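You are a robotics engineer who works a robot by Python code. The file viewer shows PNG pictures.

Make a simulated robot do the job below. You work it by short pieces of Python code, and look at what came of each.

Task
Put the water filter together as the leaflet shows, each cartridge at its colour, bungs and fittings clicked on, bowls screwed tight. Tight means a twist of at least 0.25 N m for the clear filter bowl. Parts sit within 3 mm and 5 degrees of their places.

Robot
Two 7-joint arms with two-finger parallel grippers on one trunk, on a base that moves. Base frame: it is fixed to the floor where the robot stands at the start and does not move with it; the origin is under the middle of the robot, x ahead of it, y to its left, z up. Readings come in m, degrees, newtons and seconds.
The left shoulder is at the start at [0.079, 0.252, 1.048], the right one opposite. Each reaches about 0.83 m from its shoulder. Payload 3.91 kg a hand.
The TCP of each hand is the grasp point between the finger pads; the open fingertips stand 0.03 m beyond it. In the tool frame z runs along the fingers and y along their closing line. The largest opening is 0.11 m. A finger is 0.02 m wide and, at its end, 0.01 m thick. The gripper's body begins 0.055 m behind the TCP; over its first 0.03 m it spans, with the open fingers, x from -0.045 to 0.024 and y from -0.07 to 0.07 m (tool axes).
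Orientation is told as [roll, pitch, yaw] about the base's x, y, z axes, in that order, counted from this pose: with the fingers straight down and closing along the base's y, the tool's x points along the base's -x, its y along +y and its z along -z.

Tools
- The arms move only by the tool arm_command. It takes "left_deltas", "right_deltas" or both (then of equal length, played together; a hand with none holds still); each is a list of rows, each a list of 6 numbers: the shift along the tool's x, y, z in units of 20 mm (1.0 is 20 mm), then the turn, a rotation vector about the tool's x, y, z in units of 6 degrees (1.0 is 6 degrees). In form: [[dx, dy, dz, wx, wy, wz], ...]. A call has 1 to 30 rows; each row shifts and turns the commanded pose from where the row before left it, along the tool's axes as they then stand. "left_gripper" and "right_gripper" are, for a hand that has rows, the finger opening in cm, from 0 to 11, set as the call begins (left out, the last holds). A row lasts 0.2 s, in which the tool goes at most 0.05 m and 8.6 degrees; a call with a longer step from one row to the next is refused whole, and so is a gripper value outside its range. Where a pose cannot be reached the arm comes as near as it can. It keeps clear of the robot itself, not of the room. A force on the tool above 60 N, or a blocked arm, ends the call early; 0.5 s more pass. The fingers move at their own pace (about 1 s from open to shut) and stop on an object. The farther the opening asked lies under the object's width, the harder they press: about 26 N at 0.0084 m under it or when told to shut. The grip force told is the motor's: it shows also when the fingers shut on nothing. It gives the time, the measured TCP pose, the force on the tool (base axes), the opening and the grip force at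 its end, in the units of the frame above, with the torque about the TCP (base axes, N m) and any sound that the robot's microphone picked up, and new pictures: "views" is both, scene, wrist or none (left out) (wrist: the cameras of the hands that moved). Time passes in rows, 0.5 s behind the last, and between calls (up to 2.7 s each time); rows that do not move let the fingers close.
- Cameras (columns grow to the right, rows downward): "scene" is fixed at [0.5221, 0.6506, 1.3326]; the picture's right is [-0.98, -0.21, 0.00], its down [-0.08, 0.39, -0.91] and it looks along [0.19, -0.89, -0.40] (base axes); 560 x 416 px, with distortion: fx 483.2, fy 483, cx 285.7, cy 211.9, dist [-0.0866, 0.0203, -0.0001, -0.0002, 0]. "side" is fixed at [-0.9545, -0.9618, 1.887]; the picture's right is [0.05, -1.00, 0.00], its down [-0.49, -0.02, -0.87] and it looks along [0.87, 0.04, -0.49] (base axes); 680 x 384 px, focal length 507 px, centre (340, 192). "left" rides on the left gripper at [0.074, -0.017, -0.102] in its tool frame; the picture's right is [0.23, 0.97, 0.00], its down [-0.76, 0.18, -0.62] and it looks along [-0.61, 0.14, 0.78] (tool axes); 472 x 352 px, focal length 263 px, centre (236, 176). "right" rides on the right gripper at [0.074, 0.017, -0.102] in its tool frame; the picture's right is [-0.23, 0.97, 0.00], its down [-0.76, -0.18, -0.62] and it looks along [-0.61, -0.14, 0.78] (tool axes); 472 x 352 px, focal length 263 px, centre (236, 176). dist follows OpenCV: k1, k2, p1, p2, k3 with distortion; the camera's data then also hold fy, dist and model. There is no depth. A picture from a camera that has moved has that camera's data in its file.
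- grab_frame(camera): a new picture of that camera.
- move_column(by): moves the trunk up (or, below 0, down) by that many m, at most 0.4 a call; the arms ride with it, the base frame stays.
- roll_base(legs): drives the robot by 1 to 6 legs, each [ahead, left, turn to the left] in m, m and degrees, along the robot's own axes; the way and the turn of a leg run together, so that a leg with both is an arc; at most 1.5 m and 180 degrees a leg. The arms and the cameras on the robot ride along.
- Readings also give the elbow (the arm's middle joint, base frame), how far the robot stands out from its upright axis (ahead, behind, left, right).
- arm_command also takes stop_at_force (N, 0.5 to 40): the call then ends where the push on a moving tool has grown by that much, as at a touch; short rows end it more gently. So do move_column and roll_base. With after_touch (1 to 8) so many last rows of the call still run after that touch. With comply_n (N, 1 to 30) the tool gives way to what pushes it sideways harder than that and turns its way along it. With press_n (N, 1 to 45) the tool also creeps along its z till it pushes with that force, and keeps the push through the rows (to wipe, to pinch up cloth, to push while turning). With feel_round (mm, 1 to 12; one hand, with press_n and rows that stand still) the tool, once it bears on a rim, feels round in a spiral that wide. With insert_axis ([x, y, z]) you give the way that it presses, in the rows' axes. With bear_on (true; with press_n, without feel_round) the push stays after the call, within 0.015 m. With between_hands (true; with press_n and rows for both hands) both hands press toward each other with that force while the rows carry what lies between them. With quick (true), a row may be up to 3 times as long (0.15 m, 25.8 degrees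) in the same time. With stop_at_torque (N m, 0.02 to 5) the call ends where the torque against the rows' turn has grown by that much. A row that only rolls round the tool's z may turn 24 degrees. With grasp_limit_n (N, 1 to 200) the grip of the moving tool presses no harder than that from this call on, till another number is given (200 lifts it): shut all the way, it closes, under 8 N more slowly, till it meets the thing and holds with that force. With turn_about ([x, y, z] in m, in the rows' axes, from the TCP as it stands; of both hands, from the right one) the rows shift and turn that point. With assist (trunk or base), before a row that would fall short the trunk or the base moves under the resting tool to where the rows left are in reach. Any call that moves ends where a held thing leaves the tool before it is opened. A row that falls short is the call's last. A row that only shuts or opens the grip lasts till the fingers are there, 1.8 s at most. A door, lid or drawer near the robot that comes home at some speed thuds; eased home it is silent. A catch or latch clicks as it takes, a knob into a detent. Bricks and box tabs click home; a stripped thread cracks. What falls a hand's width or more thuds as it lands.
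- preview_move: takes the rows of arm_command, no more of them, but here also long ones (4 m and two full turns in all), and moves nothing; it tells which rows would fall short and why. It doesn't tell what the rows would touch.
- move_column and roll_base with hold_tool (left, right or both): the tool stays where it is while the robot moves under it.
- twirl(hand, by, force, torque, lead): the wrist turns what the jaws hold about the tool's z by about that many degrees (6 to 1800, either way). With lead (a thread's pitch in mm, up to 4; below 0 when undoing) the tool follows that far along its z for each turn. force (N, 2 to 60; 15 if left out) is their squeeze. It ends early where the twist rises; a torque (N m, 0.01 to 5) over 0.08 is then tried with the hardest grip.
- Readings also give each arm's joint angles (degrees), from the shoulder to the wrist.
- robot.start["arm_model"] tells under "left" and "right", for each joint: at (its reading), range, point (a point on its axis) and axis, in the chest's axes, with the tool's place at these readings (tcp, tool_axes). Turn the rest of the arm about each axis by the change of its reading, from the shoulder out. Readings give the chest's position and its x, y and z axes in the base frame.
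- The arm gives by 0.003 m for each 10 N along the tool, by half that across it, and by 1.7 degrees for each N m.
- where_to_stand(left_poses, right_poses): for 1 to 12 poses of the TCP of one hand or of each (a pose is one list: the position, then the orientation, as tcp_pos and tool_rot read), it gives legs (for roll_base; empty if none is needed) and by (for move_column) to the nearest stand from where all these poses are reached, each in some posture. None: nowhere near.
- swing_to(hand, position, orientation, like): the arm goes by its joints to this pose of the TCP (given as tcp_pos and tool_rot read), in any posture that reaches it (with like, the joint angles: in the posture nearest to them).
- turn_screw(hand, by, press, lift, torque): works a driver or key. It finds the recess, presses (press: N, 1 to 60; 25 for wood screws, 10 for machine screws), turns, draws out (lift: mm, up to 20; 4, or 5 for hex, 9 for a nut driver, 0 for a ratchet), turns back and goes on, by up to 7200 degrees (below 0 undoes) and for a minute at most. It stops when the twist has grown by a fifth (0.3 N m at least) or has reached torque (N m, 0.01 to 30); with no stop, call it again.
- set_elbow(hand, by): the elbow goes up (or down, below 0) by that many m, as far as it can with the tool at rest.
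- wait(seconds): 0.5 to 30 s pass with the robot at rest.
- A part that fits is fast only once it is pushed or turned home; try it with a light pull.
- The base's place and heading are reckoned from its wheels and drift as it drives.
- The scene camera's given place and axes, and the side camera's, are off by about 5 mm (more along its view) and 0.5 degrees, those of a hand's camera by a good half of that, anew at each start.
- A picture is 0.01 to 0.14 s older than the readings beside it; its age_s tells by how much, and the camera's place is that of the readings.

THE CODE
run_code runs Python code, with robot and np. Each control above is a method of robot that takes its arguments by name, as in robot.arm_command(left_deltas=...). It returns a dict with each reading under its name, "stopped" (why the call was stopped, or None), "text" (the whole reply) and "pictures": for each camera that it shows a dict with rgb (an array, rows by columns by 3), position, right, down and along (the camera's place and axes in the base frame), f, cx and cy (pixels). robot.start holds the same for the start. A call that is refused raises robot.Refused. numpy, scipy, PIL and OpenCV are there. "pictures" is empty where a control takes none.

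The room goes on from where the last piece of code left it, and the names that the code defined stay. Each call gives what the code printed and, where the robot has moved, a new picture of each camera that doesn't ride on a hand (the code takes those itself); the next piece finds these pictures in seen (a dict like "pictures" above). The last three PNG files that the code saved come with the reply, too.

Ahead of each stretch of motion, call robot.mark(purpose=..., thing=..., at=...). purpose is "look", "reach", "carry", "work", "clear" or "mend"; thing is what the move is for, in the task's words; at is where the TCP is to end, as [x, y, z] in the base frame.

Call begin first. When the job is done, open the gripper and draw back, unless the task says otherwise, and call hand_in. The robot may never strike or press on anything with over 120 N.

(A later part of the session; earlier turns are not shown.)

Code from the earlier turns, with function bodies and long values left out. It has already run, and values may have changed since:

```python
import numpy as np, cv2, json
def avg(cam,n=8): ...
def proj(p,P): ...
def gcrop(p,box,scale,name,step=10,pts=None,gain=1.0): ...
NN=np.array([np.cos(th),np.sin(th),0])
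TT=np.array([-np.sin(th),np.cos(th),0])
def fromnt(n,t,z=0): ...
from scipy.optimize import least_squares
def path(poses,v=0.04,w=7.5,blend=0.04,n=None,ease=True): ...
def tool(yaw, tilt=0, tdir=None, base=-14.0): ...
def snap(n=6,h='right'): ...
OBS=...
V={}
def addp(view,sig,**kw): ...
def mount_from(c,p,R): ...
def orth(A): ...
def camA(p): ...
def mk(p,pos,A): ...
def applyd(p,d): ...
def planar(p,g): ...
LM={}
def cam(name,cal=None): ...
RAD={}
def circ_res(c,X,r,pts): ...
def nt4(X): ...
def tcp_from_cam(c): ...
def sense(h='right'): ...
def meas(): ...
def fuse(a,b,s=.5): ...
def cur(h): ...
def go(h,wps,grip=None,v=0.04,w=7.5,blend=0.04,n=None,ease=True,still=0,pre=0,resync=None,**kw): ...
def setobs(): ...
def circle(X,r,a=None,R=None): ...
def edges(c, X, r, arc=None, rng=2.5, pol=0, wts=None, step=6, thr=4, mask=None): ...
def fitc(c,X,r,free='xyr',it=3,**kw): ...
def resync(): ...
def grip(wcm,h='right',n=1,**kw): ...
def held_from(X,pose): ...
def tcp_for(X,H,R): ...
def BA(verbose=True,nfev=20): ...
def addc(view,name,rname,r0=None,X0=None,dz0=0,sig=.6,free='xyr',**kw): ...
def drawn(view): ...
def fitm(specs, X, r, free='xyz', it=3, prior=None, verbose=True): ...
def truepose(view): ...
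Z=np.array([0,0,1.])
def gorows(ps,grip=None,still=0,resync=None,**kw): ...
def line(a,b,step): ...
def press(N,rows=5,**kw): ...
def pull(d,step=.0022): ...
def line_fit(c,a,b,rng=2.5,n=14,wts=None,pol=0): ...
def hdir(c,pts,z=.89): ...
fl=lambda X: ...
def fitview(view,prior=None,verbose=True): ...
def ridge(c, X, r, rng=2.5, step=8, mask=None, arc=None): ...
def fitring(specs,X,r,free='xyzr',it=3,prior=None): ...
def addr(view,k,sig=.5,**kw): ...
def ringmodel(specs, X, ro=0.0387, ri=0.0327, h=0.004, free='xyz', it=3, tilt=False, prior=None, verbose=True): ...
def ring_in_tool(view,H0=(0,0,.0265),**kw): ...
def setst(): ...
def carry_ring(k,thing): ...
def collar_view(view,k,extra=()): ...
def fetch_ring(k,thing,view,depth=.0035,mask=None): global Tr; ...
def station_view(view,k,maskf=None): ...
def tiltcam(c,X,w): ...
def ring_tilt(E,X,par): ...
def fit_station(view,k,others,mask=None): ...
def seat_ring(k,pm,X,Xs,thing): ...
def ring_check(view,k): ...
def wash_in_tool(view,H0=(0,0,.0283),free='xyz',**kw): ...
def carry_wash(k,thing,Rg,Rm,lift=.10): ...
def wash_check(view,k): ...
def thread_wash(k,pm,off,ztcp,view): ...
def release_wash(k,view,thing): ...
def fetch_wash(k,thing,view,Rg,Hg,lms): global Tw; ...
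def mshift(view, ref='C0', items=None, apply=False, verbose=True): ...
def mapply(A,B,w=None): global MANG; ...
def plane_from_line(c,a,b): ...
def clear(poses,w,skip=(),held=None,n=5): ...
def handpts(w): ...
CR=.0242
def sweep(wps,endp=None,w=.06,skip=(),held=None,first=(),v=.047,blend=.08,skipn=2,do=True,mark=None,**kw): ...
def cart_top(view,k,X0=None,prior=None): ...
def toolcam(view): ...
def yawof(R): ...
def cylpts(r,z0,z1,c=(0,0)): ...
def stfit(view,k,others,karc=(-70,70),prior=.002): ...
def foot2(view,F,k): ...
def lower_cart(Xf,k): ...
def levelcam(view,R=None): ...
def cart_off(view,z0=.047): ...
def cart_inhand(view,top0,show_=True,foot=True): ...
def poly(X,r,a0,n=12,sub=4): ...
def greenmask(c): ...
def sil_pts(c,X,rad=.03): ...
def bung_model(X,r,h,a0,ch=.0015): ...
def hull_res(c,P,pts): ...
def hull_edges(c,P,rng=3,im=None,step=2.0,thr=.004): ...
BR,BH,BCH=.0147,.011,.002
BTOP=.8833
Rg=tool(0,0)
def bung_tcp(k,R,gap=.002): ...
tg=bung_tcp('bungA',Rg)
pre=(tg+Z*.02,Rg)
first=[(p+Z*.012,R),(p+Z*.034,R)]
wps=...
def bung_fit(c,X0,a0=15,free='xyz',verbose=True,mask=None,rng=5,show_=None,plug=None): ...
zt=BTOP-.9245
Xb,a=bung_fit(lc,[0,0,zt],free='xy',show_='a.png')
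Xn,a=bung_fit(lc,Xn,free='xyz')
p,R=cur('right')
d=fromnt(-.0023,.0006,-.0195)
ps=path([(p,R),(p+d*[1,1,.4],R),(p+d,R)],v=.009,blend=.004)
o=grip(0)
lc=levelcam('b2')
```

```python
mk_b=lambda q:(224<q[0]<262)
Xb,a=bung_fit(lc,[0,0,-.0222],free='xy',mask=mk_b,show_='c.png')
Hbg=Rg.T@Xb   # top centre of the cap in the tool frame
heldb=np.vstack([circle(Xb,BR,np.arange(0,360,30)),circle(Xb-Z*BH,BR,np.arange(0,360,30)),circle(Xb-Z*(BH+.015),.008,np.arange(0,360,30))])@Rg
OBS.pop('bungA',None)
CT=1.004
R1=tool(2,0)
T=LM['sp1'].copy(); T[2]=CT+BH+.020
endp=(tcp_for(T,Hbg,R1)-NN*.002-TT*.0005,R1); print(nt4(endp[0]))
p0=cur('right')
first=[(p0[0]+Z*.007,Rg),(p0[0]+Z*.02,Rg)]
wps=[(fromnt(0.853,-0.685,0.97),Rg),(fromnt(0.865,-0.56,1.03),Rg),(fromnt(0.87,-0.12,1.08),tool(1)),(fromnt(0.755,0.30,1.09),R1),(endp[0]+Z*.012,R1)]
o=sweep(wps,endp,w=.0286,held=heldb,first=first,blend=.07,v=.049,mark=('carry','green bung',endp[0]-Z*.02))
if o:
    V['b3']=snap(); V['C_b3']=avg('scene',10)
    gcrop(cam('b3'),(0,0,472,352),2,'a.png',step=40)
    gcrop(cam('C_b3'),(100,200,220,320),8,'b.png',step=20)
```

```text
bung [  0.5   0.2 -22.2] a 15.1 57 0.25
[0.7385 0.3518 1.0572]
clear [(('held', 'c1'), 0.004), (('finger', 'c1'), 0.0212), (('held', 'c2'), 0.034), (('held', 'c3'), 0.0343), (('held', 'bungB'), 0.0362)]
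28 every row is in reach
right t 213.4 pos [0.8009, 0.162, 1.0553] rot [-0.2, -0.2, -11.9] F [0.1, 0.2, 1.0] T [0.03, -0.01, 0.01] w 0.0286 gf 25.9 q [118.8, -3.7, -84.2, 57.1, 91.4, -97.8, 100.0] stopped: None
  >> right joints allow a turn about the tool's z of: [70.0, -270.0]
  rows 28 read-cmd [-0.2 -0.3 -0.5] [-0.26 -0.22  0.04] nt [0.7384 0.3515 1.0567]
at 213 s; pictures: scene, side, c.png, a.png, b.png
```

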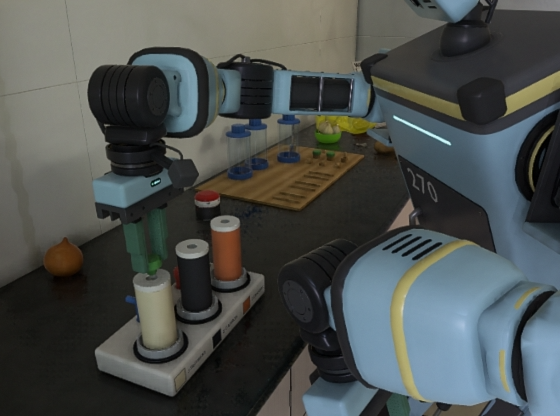

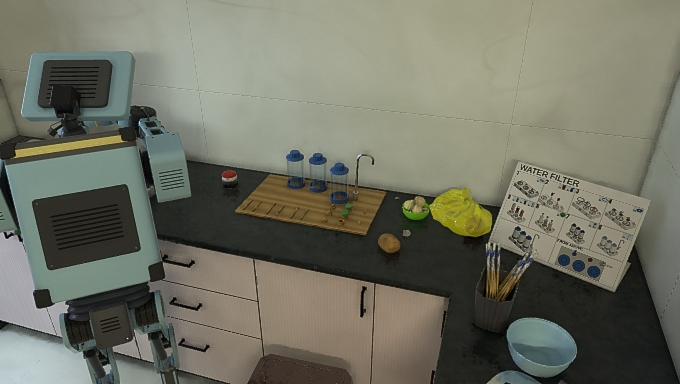

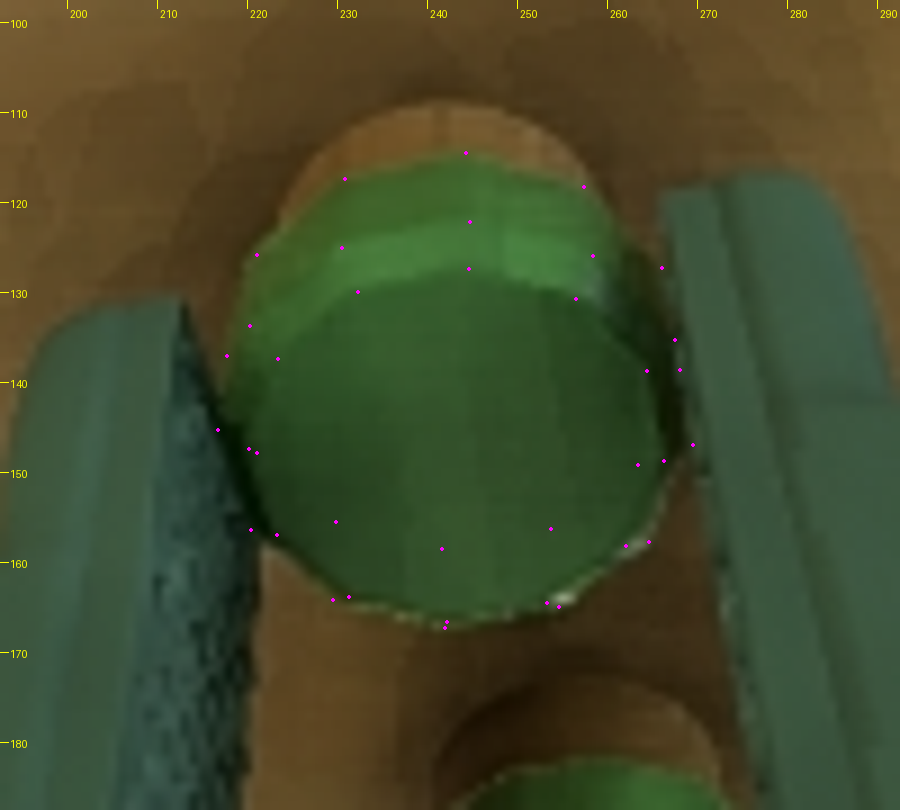

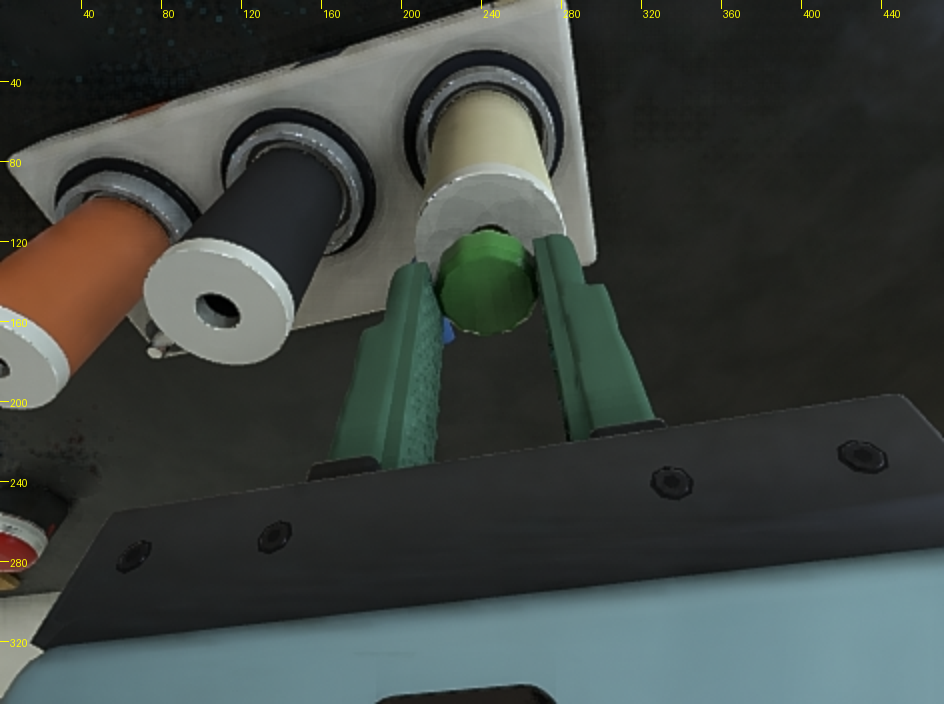

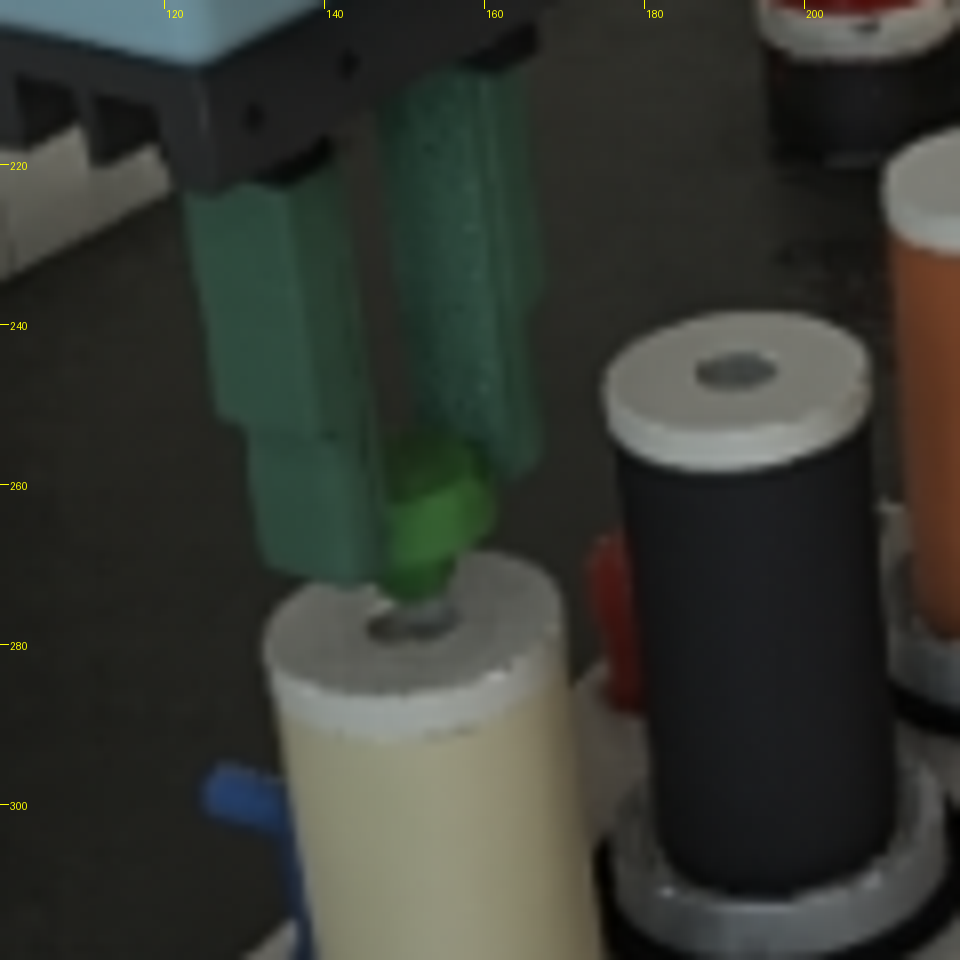

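```python
def collarfit(view,ks,arc=(-50,50),prior=.002):
    fitview(view,prior=(cur('right')[0],.0006),verbose=False)
    for it in range(2):
        for s in ks: addc(view,s,'coli|dcol',pol=1,arc=arc,rng=3 if it==0 else 1.75,free='xy')
        pm=fitview(view,prior=(cur('right')[0],prior))
    return pm
pm=collarfit('b3',['sp1','sp2','sp3'])
c=cam('b3'); cs=cam('C_b3')
def ctop(k): X=LM[k].copy(); X[2]=CT; return X
X2,r,E=fitm([(c,dict(rng=3,arc=(100,260))),(cs,dict(rng=2,arc=(110,250)))],ctop('sp2'),CR,free='xyz')
X2h,r,E2=fitm([(c,dict(rng=3,arc=(-70,70),pol=1))],X2,RAD['carthole'],free='xy')
X1,r,E1=fitm([(c,dict(rng=3,arc=(-80,80)))],ctop('sp1'),CR,free='xy')
X1s,r,E1s=fitm([(cs,dict(rng=2,arc=[(-120,-80),(80,150)]))],ctop('sp1'),CR,free='xy')
X1c,r,_=fitm([(cam('C_c12'),dict(rng=2,arc=(90,270)))],ctop('sp1'),CR,free='xy')
X2c,r,_=fitm([(cam('C_c12'),dict(rng=2,arc=(90,270)))],ctop('sp2'),CR,free='xy')
Xb,a=bung_fit(levelcam('b3'),R1@Hbg,a0=17,free='xy',mask=mk_b)
Hbg=R1.T@Xb
B=pm[0]+pm[1]@Hbg; print('bung',nt4(B),'err',(nt4(B-X1)*1000).round(1))
gcrop(c,(190,70,300,180),8,'a.png',pts=np.vstack(E1+[proj(c,circle(X1,RAD['carthole'],np.arange(0,360,20)))]))
gcrop(cs,(125,245,180,300),16,'b.png',gain=1.5,pts=np.vstack([proj(cs,circle(X1,CR,np.arange(0,360,20))),proj(cs,circle(X1,RAD['carthole'],np.arange(0,360,45))),proj(cs,circle(B-Z*BH,BR,np.arange(0,360,30))),proj(cs,circle(B-Z*(BH+.012),.0065,np.arange(0,360,45)))]))
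```

```text
b3 sp1 coli|dcol [0.7405 0.3534 0.9073] r 0.02835 rms 0.07 17 / 17
b3 sp2 coli|dcol [0.7465 0.2558 0.9073] r 0.02835 rms 0.17 17 / 17
b3 sp3 coli|dcol [0.7521 0.1576 0.9073] r 0.02835 rms 0.2 9 / 11
b3 true tcp [0.7393 0.3511 1.0566] [ -0.21  -0.34 -11.99] d [-1.  -0.4  1.5  0.   0.4 -0.3] rms 0.35
b3 sp1 coli|dcol [0.741  0.3526 0.9073] r 0.02835 rms 0.07 17 / 17
b3 sp2 coli|dcol [0.747  0.2553 0.9073] r 0.02835 rms 0.17 17 / 17
b3 sp3 coli|dcol [0.7527 0.1574 0.9073] r 0.02835 rms 0.19 9 / 11
b3 true tcp [0.7392 0.3511 1.0566] [ -0.21  -0.34 -11.99] d [-1.  -0.4  1.5  0.   0.4 -0.3] rms 0.35
  fit [0.7467 0.2555 1.0059] r 0.0242 [(27, 0.11), (24, 0.06)]
  fit [0.7467 0.2554 1.0059] r 0.00745 [(24, 0.05)]
  fit [0.7411 0.3521 1.004 ] r 0.0242 [(27, 0.58)]
  fit [0.7422 0.3507 1.004 ] r 0.0242 [(19, 0.07)]
  fit [0.7421 0.3508 1.004 ] r 0.0242 [(31, 0.05)]
  fit [0.7492 0.2524 1.004 ] r 0.0242 [(31, 0.04)]
bung [  0.5   0.5 -22.2] a 21.6 50 0.53
bung [0.7399 0.3515 1.0344] err [-1.2 -0.6 30.4]
at 213 s; pictures: a.png, b.png
```

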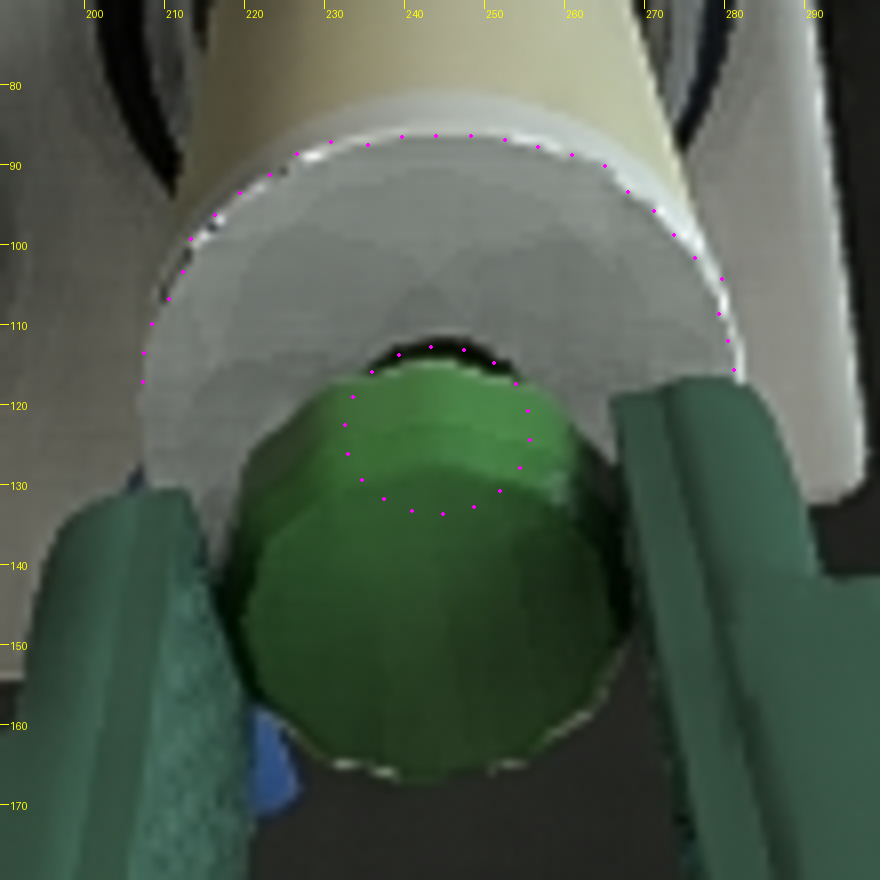

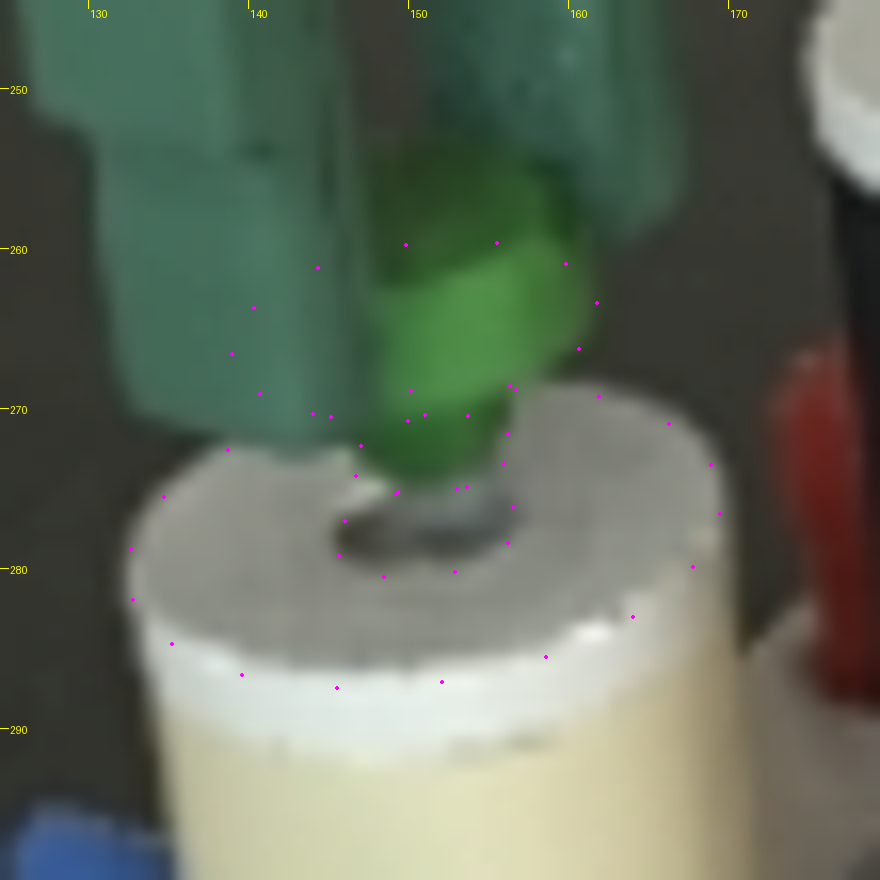

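```python
def hole_fit(view,k,arc=(-35,35),ref='C_c12',refarc=(90,270)):
    c=cam(view); cs=cam(ref); X=ctop(k); X[2]=1.005
    for it in range(3):
        e1=edges(c,X,RAD['carthole'],arc=arc,rng=3 if it==0 else 1.75,pol=1,step=5); e2=edges(cs,X,CR,arc=refarc,rng=2)
        o=least_squares(lambda x:np.r_[circ_res(c,x,RAD['carthole'],e1),circ_res(cs,x,CR,e2),(x[2]-1.005)/.001],X,x_scale=.001,loss='cauchy',f_scale=.4); X=o.x
    print('hole',nt4(X),len(e1),len(e2),np.median(np.abs(o.fun)).round(2)); return X
X1=hole_fit('b3','sp1')
B=pm[0]+pm[1]@(Rg.T@fromnt(.0005,.0002,-.0222)); e=B-X1; print((nt4(e)*1000).round(1)); e[2]=0
p,R=cur('right')
if np.linalg.norm(e)<.002:
    a=(p-e*.9-Z*.002,R); b=(a[0]-Z*.021,R)
    o=gorows([a]+line(a,b,.003),stop_at_force=3)
    V['b4']=snap(); V['C_b4']=avg('scene',10)
    gcrop(cam('b4'),(190,70,300,180),8,'a.png')
    gcrop(cam('C_b4'),(120,245,185,305),14,'b.png',gain=1.5)
```

```text
hole [0.7398 0.3527 1.0055] 15 31 0.14
[ 0.1 -1.5 28.9]
right t 215.0 pos [0.8002, 0.1635, 1.0469] rot [-0.2, -0.2, -11.9] F [-0.1, 0.4, 0.0] T [-0.01, 0.02, 0.01] w 0.0286 gf 26.0 q [117.9, -3.9, -84.3, 57.0, 90.7, -97.2, 99.9] stopped: stopped in row 5 (right hand): the force on the tool changed by as much as was asked; the commanded pose now lies on the row's line, as far along as the tool got
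  >> right joints allow a turn about the tool's z of: [70.0, -270.0]
  >> stopped in row 5 (right hand): the force on the tool changed by as much as was asked; the commanded pose now lies on the row's line, as far along as the tool got
  rows 8 read-cmd [-0.7 -0.5 13.2] [-0.23 -0.19  0.04] nt [0.7378 0.3527 1.0474]
at 215 s; pictures: scene, side, a.png, b.png
```

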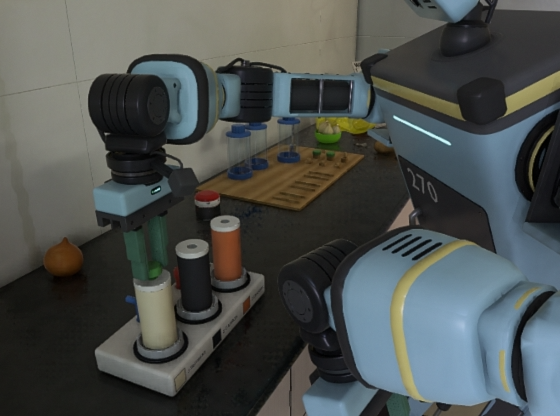

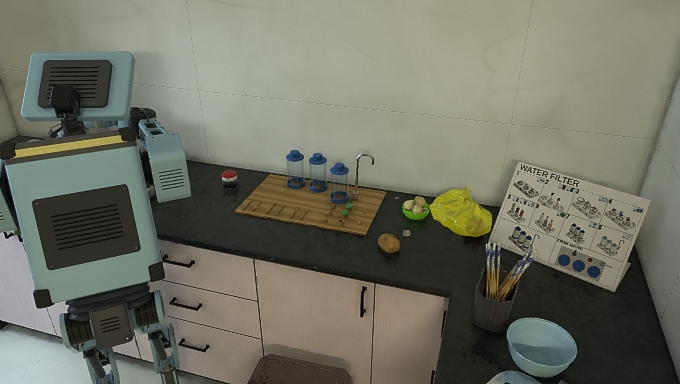

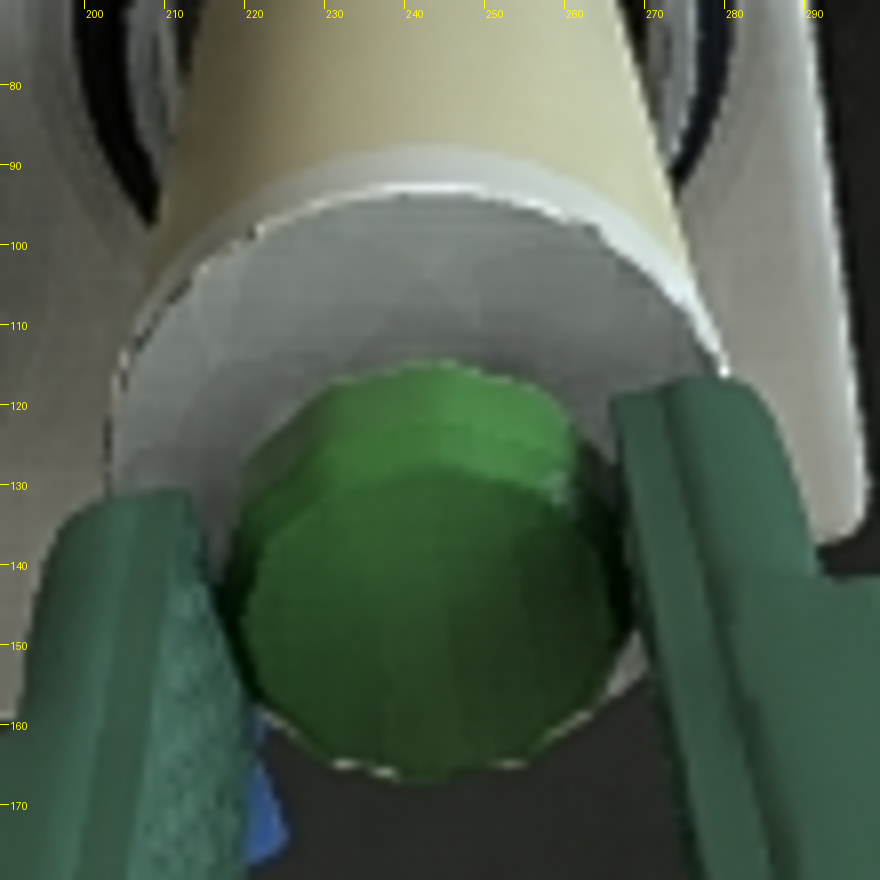

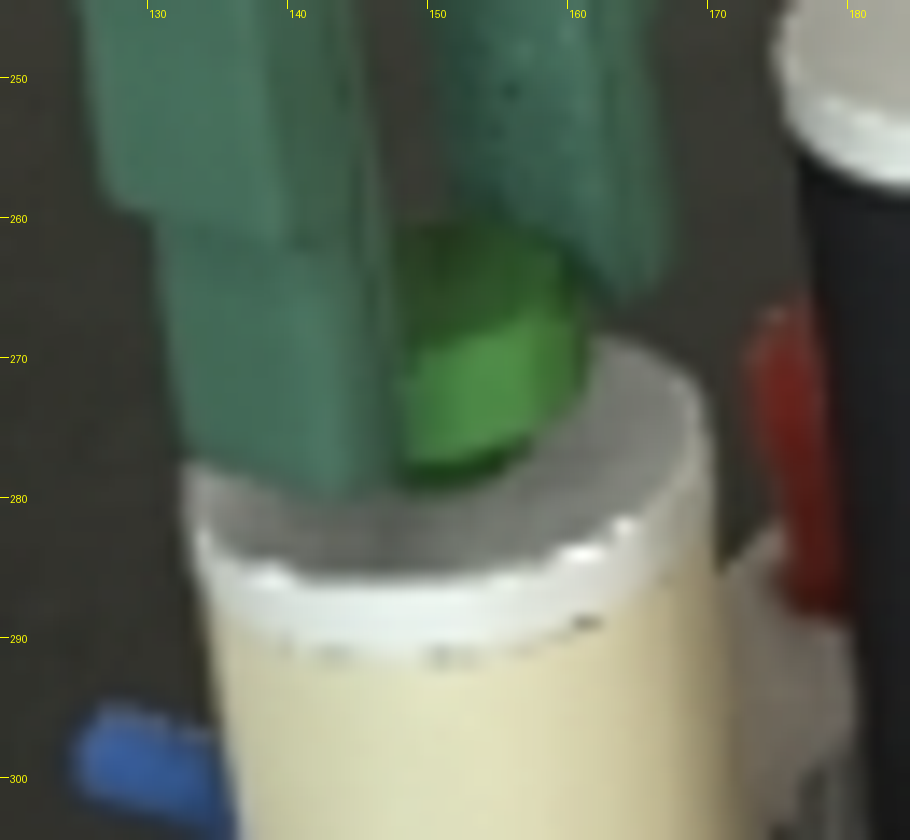

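```python
pm=collarfit('b4',['sp1','sp2'])
c=cam('b4'); cs=cam('C_b4')
def rim_rel(view,z):
    # cartridge rim in the levelled hand frame; same edge rule each time
    lc=levelcam(view); X,r,E=fitm([(lc,dict(rng=4,arc=(-75,75),pol=-1))],np.array([0,0,z]),CR,free='xy',verbose=False); print(view,'rim',(nt4(X)*1000).round(1),len(E[0]),np.median(np.abs(circ_res(lc,X,CR,E[0]))).round(2)); return X,E[0]
Xa,Ea=rim_rel('b3',1.0055-1.0566); Xb_,Eb=rim_rel('b4',1.0055-pm[0][2])
for v in('C_c12','C_b3','C_b4'):
    fitm([(cam(v),dict(rng=2,arc=[(75,110)]))],X1,CR,free='y')
d=np.abs(cam('C_b4')['rgb'].astype(float)-cam('C_b3')['rgb'].astype(float))
gcrop(np.clip(d*4,0,255),(110,240,200,370),7,'b.png')
gcrop(levelcam('b4'),(190,70,300,180),8,'a.png',pts=Eb)
```

```text
b4 sp1 coli|dcol [0.7402 0.3528 0.9073] r 0.02835 rms 0.14 17 / 17
b4 sp2 coli|dcol [0.7461 0.2552 0.9073] r 0.02835 rms 0.12 17 / 17
b4 true tcp [0.7388 0.3526 1.0473] [ -0.19  -0.26 -12.  ] d [-0.5 -0.3  0.7 -0.1  0.  -0.3] rms 0.32
b4 sp1 coli|dcol [0.741  0.3526 0.9073] r 0.02835 rms 0.15 17 / 17
b4 sp2 coli|dcol [0.747  0.2551 0.9073] r 0.02835 rms 0.12 17 / 17
b4 true tcp [0.7388 0.3526 1.0473] [ -0.19  -0.26 -12.  ] d [-0.5 -0.3  0.7 -0.1  0.  -0.3] rms 0.33
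b3 rim [  0.1   2.  -51.1] 22 0.27
b4 rim [  0.6   0.5 -41.8] 20 0.28
  fit [0.7397 0.3533 1.0055] r 0.0242 [(6, 0.09)]
  fit [0.7397 0.3531 1.0055] r 0.0242 [(6, 0.08)]
  fit [0.74   0.3522 1.0055] r 0.0242 [(6, 0.13)]
at 215 s; pictures: b.png, a.png
```

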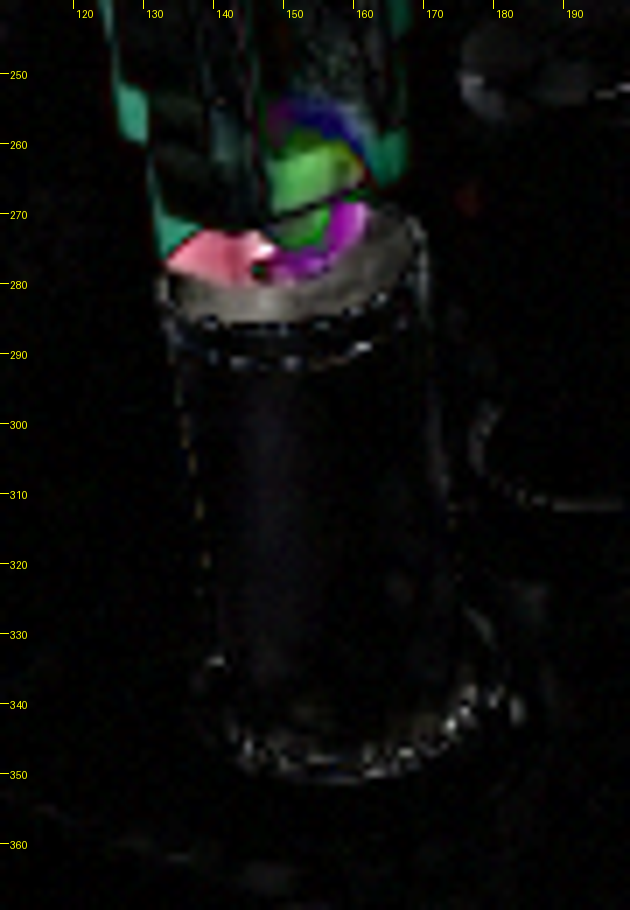

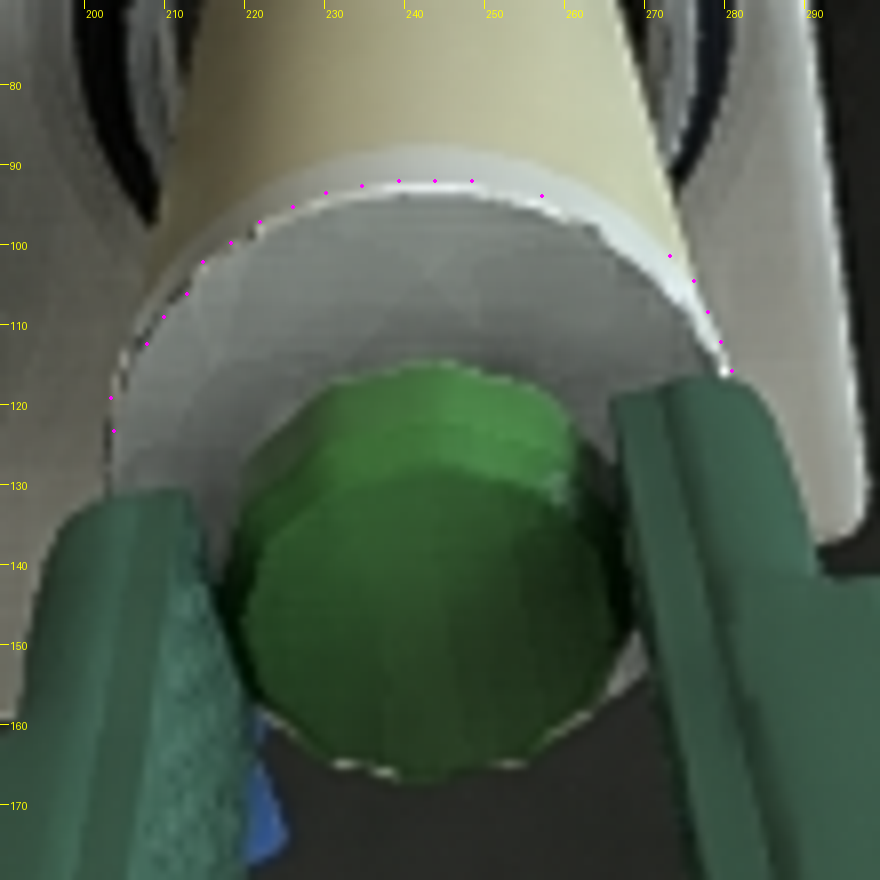

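```python
robot.mark(purpose='work',thing='green bung',at=fl(cur('right')[0]-Z*.0085))
o=press(18,rows=7)
V['b5']=snap(); V['C_b5']=avg('scene',10)
gcrop(cam('b5'),(190,70,300,180),8,'a.png')
gcrop(cam('C_b5'),(120,245,185,305),14,'b.png',gain=1.5)
```

```text
right t 216.5 pos [0.7999, 0.1648, 1.0386] rot [0.3, -0.5, -11.9] F [0.9, -1.1, 17.4] T [-0.11, -0.03, 0.06] w 0.0286 gf 25.4 q [116.9, -3.6, -84.5, 57.7, 89.7, -96.3, 100.3] stopped: None
  >> right joints allow a turn about the tool's z of: [70.0, -270.0]
  >> heard: snap
  rows 7 read-cmd [-0.4  0.7 -8.5] [ 0.18 -0.51  0.04] nt [0.7373 0.3534 1.0389]
at 217 s; pictures: scene, side, a.png, b.png
```

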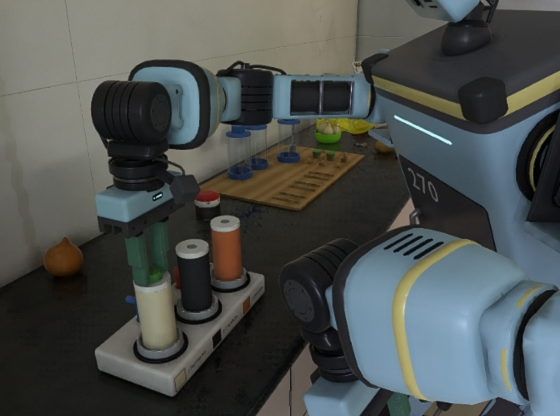

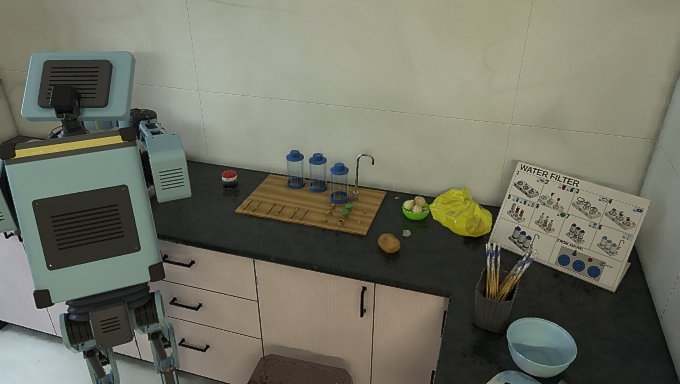

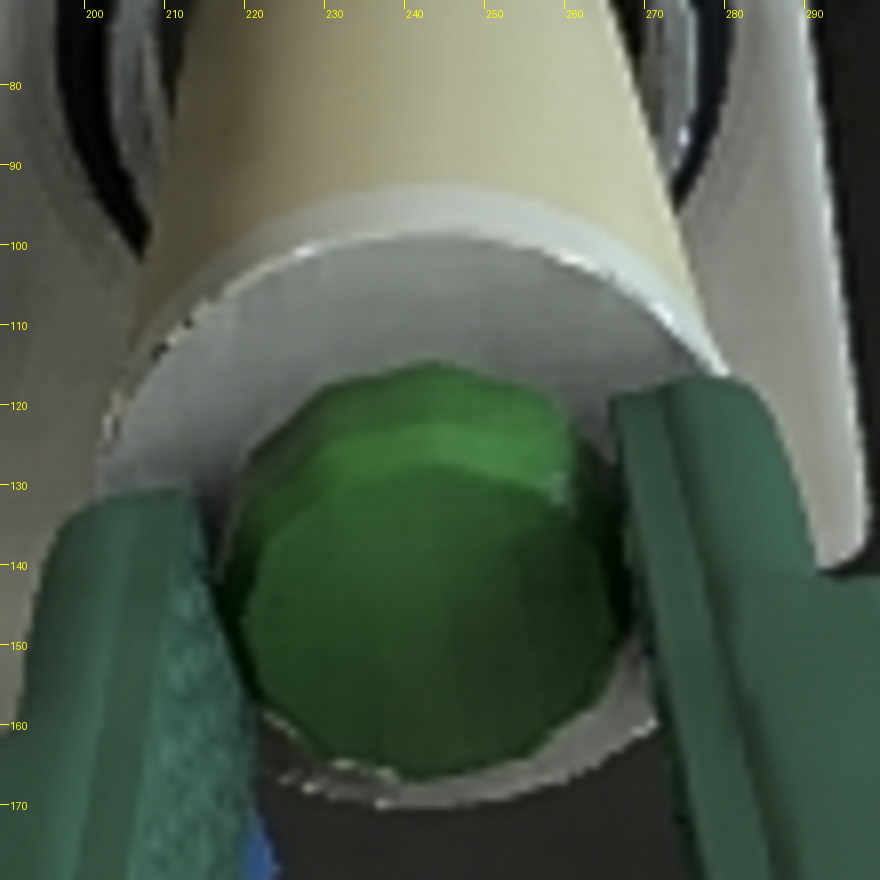

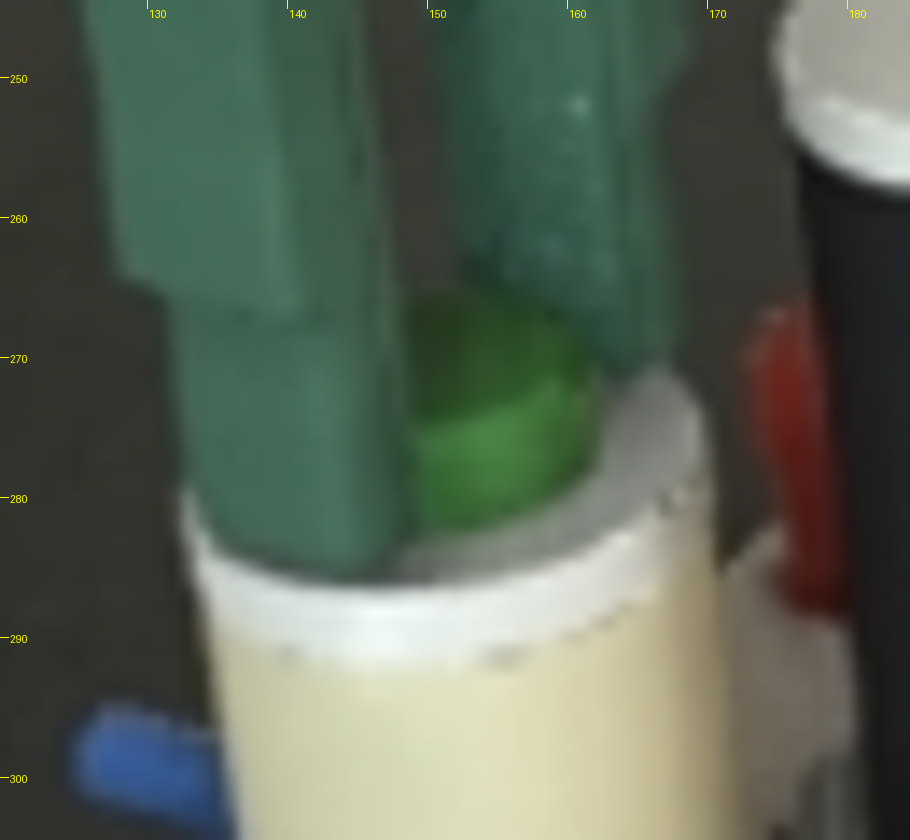

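```python
z_seat=cur('right')[0][2]
p,R=cur('right'); o=gorows(line((p,R),(p+Z*.011,R),.004),still=1,resync=True)
V['b6']=snap(); V['C_b6']=avg('scene',10)
print('risen',(cur('right')[0][2]-z_seat)*1000)
Xa,Ea=rim_rel('b5',-.0335); Xb_,Eb=rim_rel('b6',-.0335)
gcrop(cam('b6'),(190,70,300,180),8,'a.png')
gcrop(cam('C_b6'),(120,245,185,305),14,'b.png',gain=1.5)
```

```text
right t 217.5 pos [0.8012, 0.163, 1.041] rot [0.1, -0.3, -12.0] F [-0.7, 0.3, -0.4] T [0.09, 0.03, -0.02] w 0.0286 gf 26.1 q [117.0, -3.4, -84.1, 58.0, 89.8, -96.8, 100.3] stopped: None
  >> right joints allow a turn about the tool's z of: [70.0, -270.0]
  rows 4 read-cmd [ 1.3 -1.  -8.9] [ 0.05 -0.32 -0.01] nt [0.7387 0.3524 1.041 ]
risen 2.0863363880323504
b5 rim [  0.1   1.1 -33.5] 14 0.3
b6 rim [  0.1   1.1 -33.5] 15 0.26
at 217 s; pictures: scene, side, a.png, b.png
```

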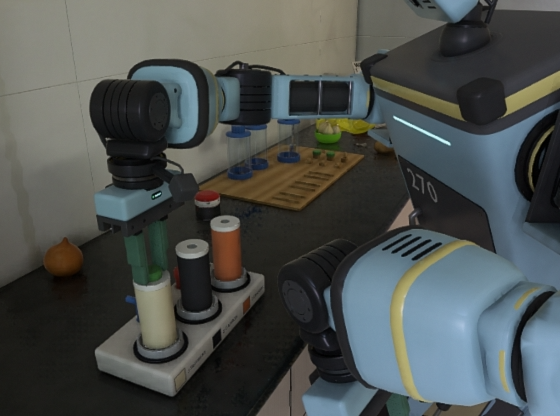

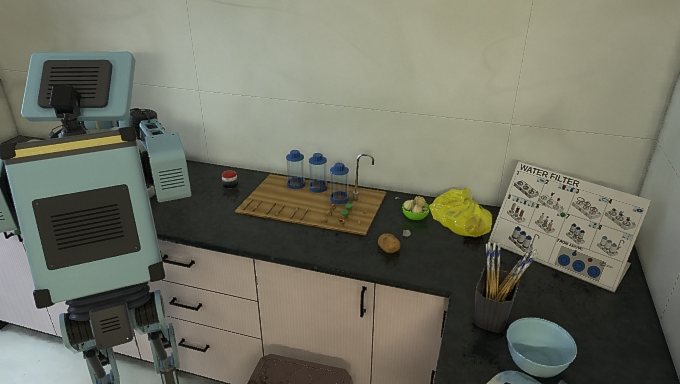

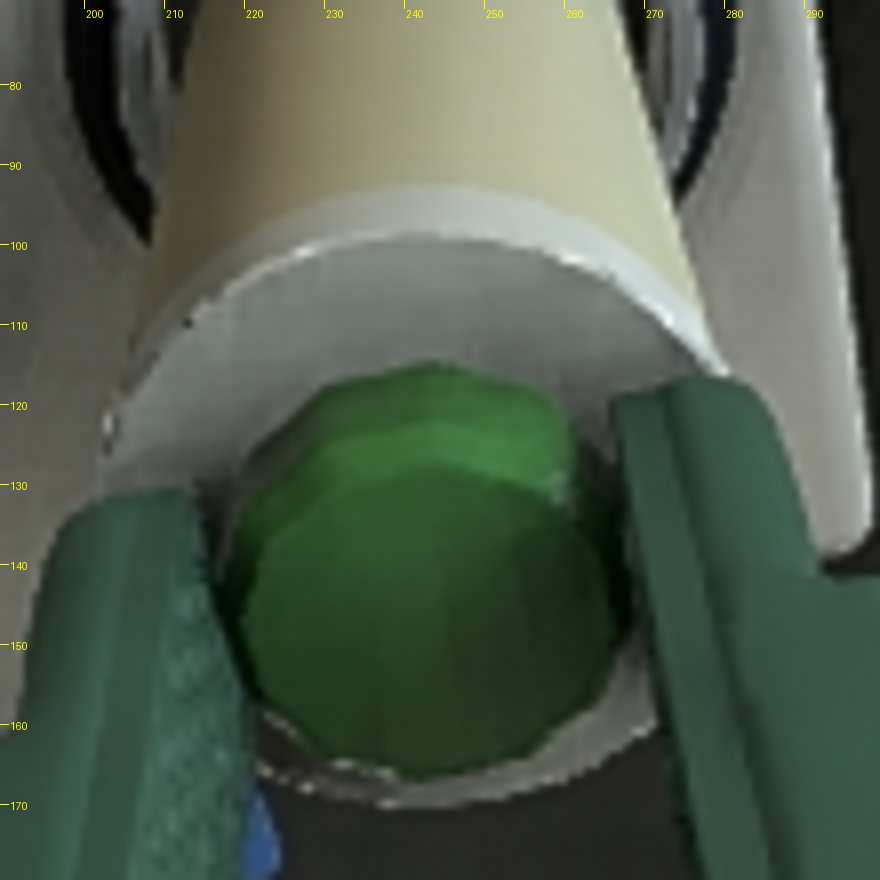

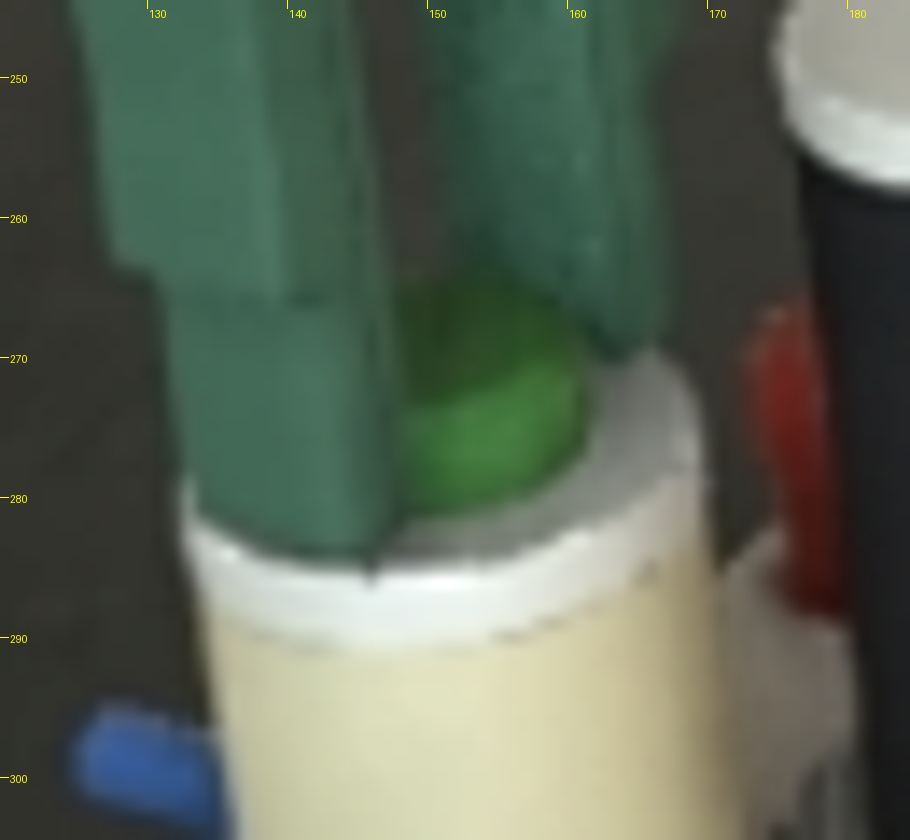

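```python
p,R=cur('right'); o=gorows([(p-Z*.0023,R)])
p,R=cur('right')
robot.mark(purpose='clear',thing='green bung',at=fl(p+Z*.04))
o=grip(3.8)
OBS['c1b']=(*nt4(LM['sp1'])[:2],.015,1.017)
for k in('c1','c2','c3'): OBS[k]=(*OBS[k][:3],1.006)
Rg=tool(0,0)
tg=bung_tcp('bungB',Rg)
pre=(tg+Z*.02-NN*.0015,Rg)
first=[(p+Z*.012,R)]
wps=[(p+Z*.045,R),(fromnt(0.87,-0.12,1.08),tool(1)),(fromnt(0.885,-0.58,1.02),Rg),(fromnt(0.898,-0.685,0.97),Rg),(pre[0]+Z*.012,Rg)]
o=sweep(wps,pre,w=.038,first=first,blend=.05,skipn=1,v=.049,mark=('reach','green bung',tg))
if o:
    V['b7']=snap()
    gcrop(cam('b7'),(0,0,472,352),2,'b.png',step=40)
    lc=levelcam('b7'); zt=BTOP-fuse(meas(),sense())[0][2]
    Xb,a=bung_fit(lc,[0,0,zt],free='xy',show_='a.png'); Xb2,a=bung_fit(lc,Xb,free='xyz')
```

```text
right t 217.9 pos [0.8011, 0.1632, 1.0407] rot [0.1, -0.3, -12.0] F [0.5, 0.3, -0.2] T [0.05, 0.0, -0.02] w 0.0286 gf 25.5 q [116.8, -3.4, -84.1, 58.0, 89.7, -96.6, 100.3] stopped: None
  >> right joints allow a turn about the tool's z of: [70.0, -270.0]
  rows 1 read-cmd [0.1 0.  1.3] [ 0.02 -0.31 -0.01] nt [0.7388 0.3524 1.04  ]
right t 218.5 pos [0.801, 0.1633, 1.0409] rot [0.1, -0.3, -12.0] F [-0.1, 0.2, 0.0] T [0.01, 0.01, 0.03] w 0.0375 gf 0.1 q [116.8, -3.4, -84.1, 58.0, 89.6, -96.6, 100.3] stopped: None
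  >> right joints allow a turn about the tool's z of: [70.0, -270.0]
clear [(('finger', 'bungB'), 0.0123), (('finger', 'c1b'), 0.0216), (('finger', 'c1'), 0.0323), (('finger', 'bungC'), 0.0325), (('finger', 'board'), 0.0375)]
28 every row is in reach
right t 224.4 pos [0.7054, -0.8886, 0.9247] rot [0.0, 0.0, -14.0] F [0.2, -0.2, 1.4] T [0.02, 0.0, 0.01] w 0.0375 gf 0.0 q [120.3, 121.9, -100.7, 54.3, 89.9, -84.0, -26.5] stopped: None
  >> right joints allow a turn about the tool's z of: [200.0, -140.0]
  rows 28 read-cmd [-0.1  0.4 -1.1] [ 0.05 -0.06  0.08] nt [ 0.8994 -0.6908  0.9244]
bung [ -0.6   0.3 -41.1] a 15.5 103 0.32
bung [  0.4   0.2 -43.2] a 14.6 102 0.14
at 224 s; pictures: scene, side, b.png, a.png
```

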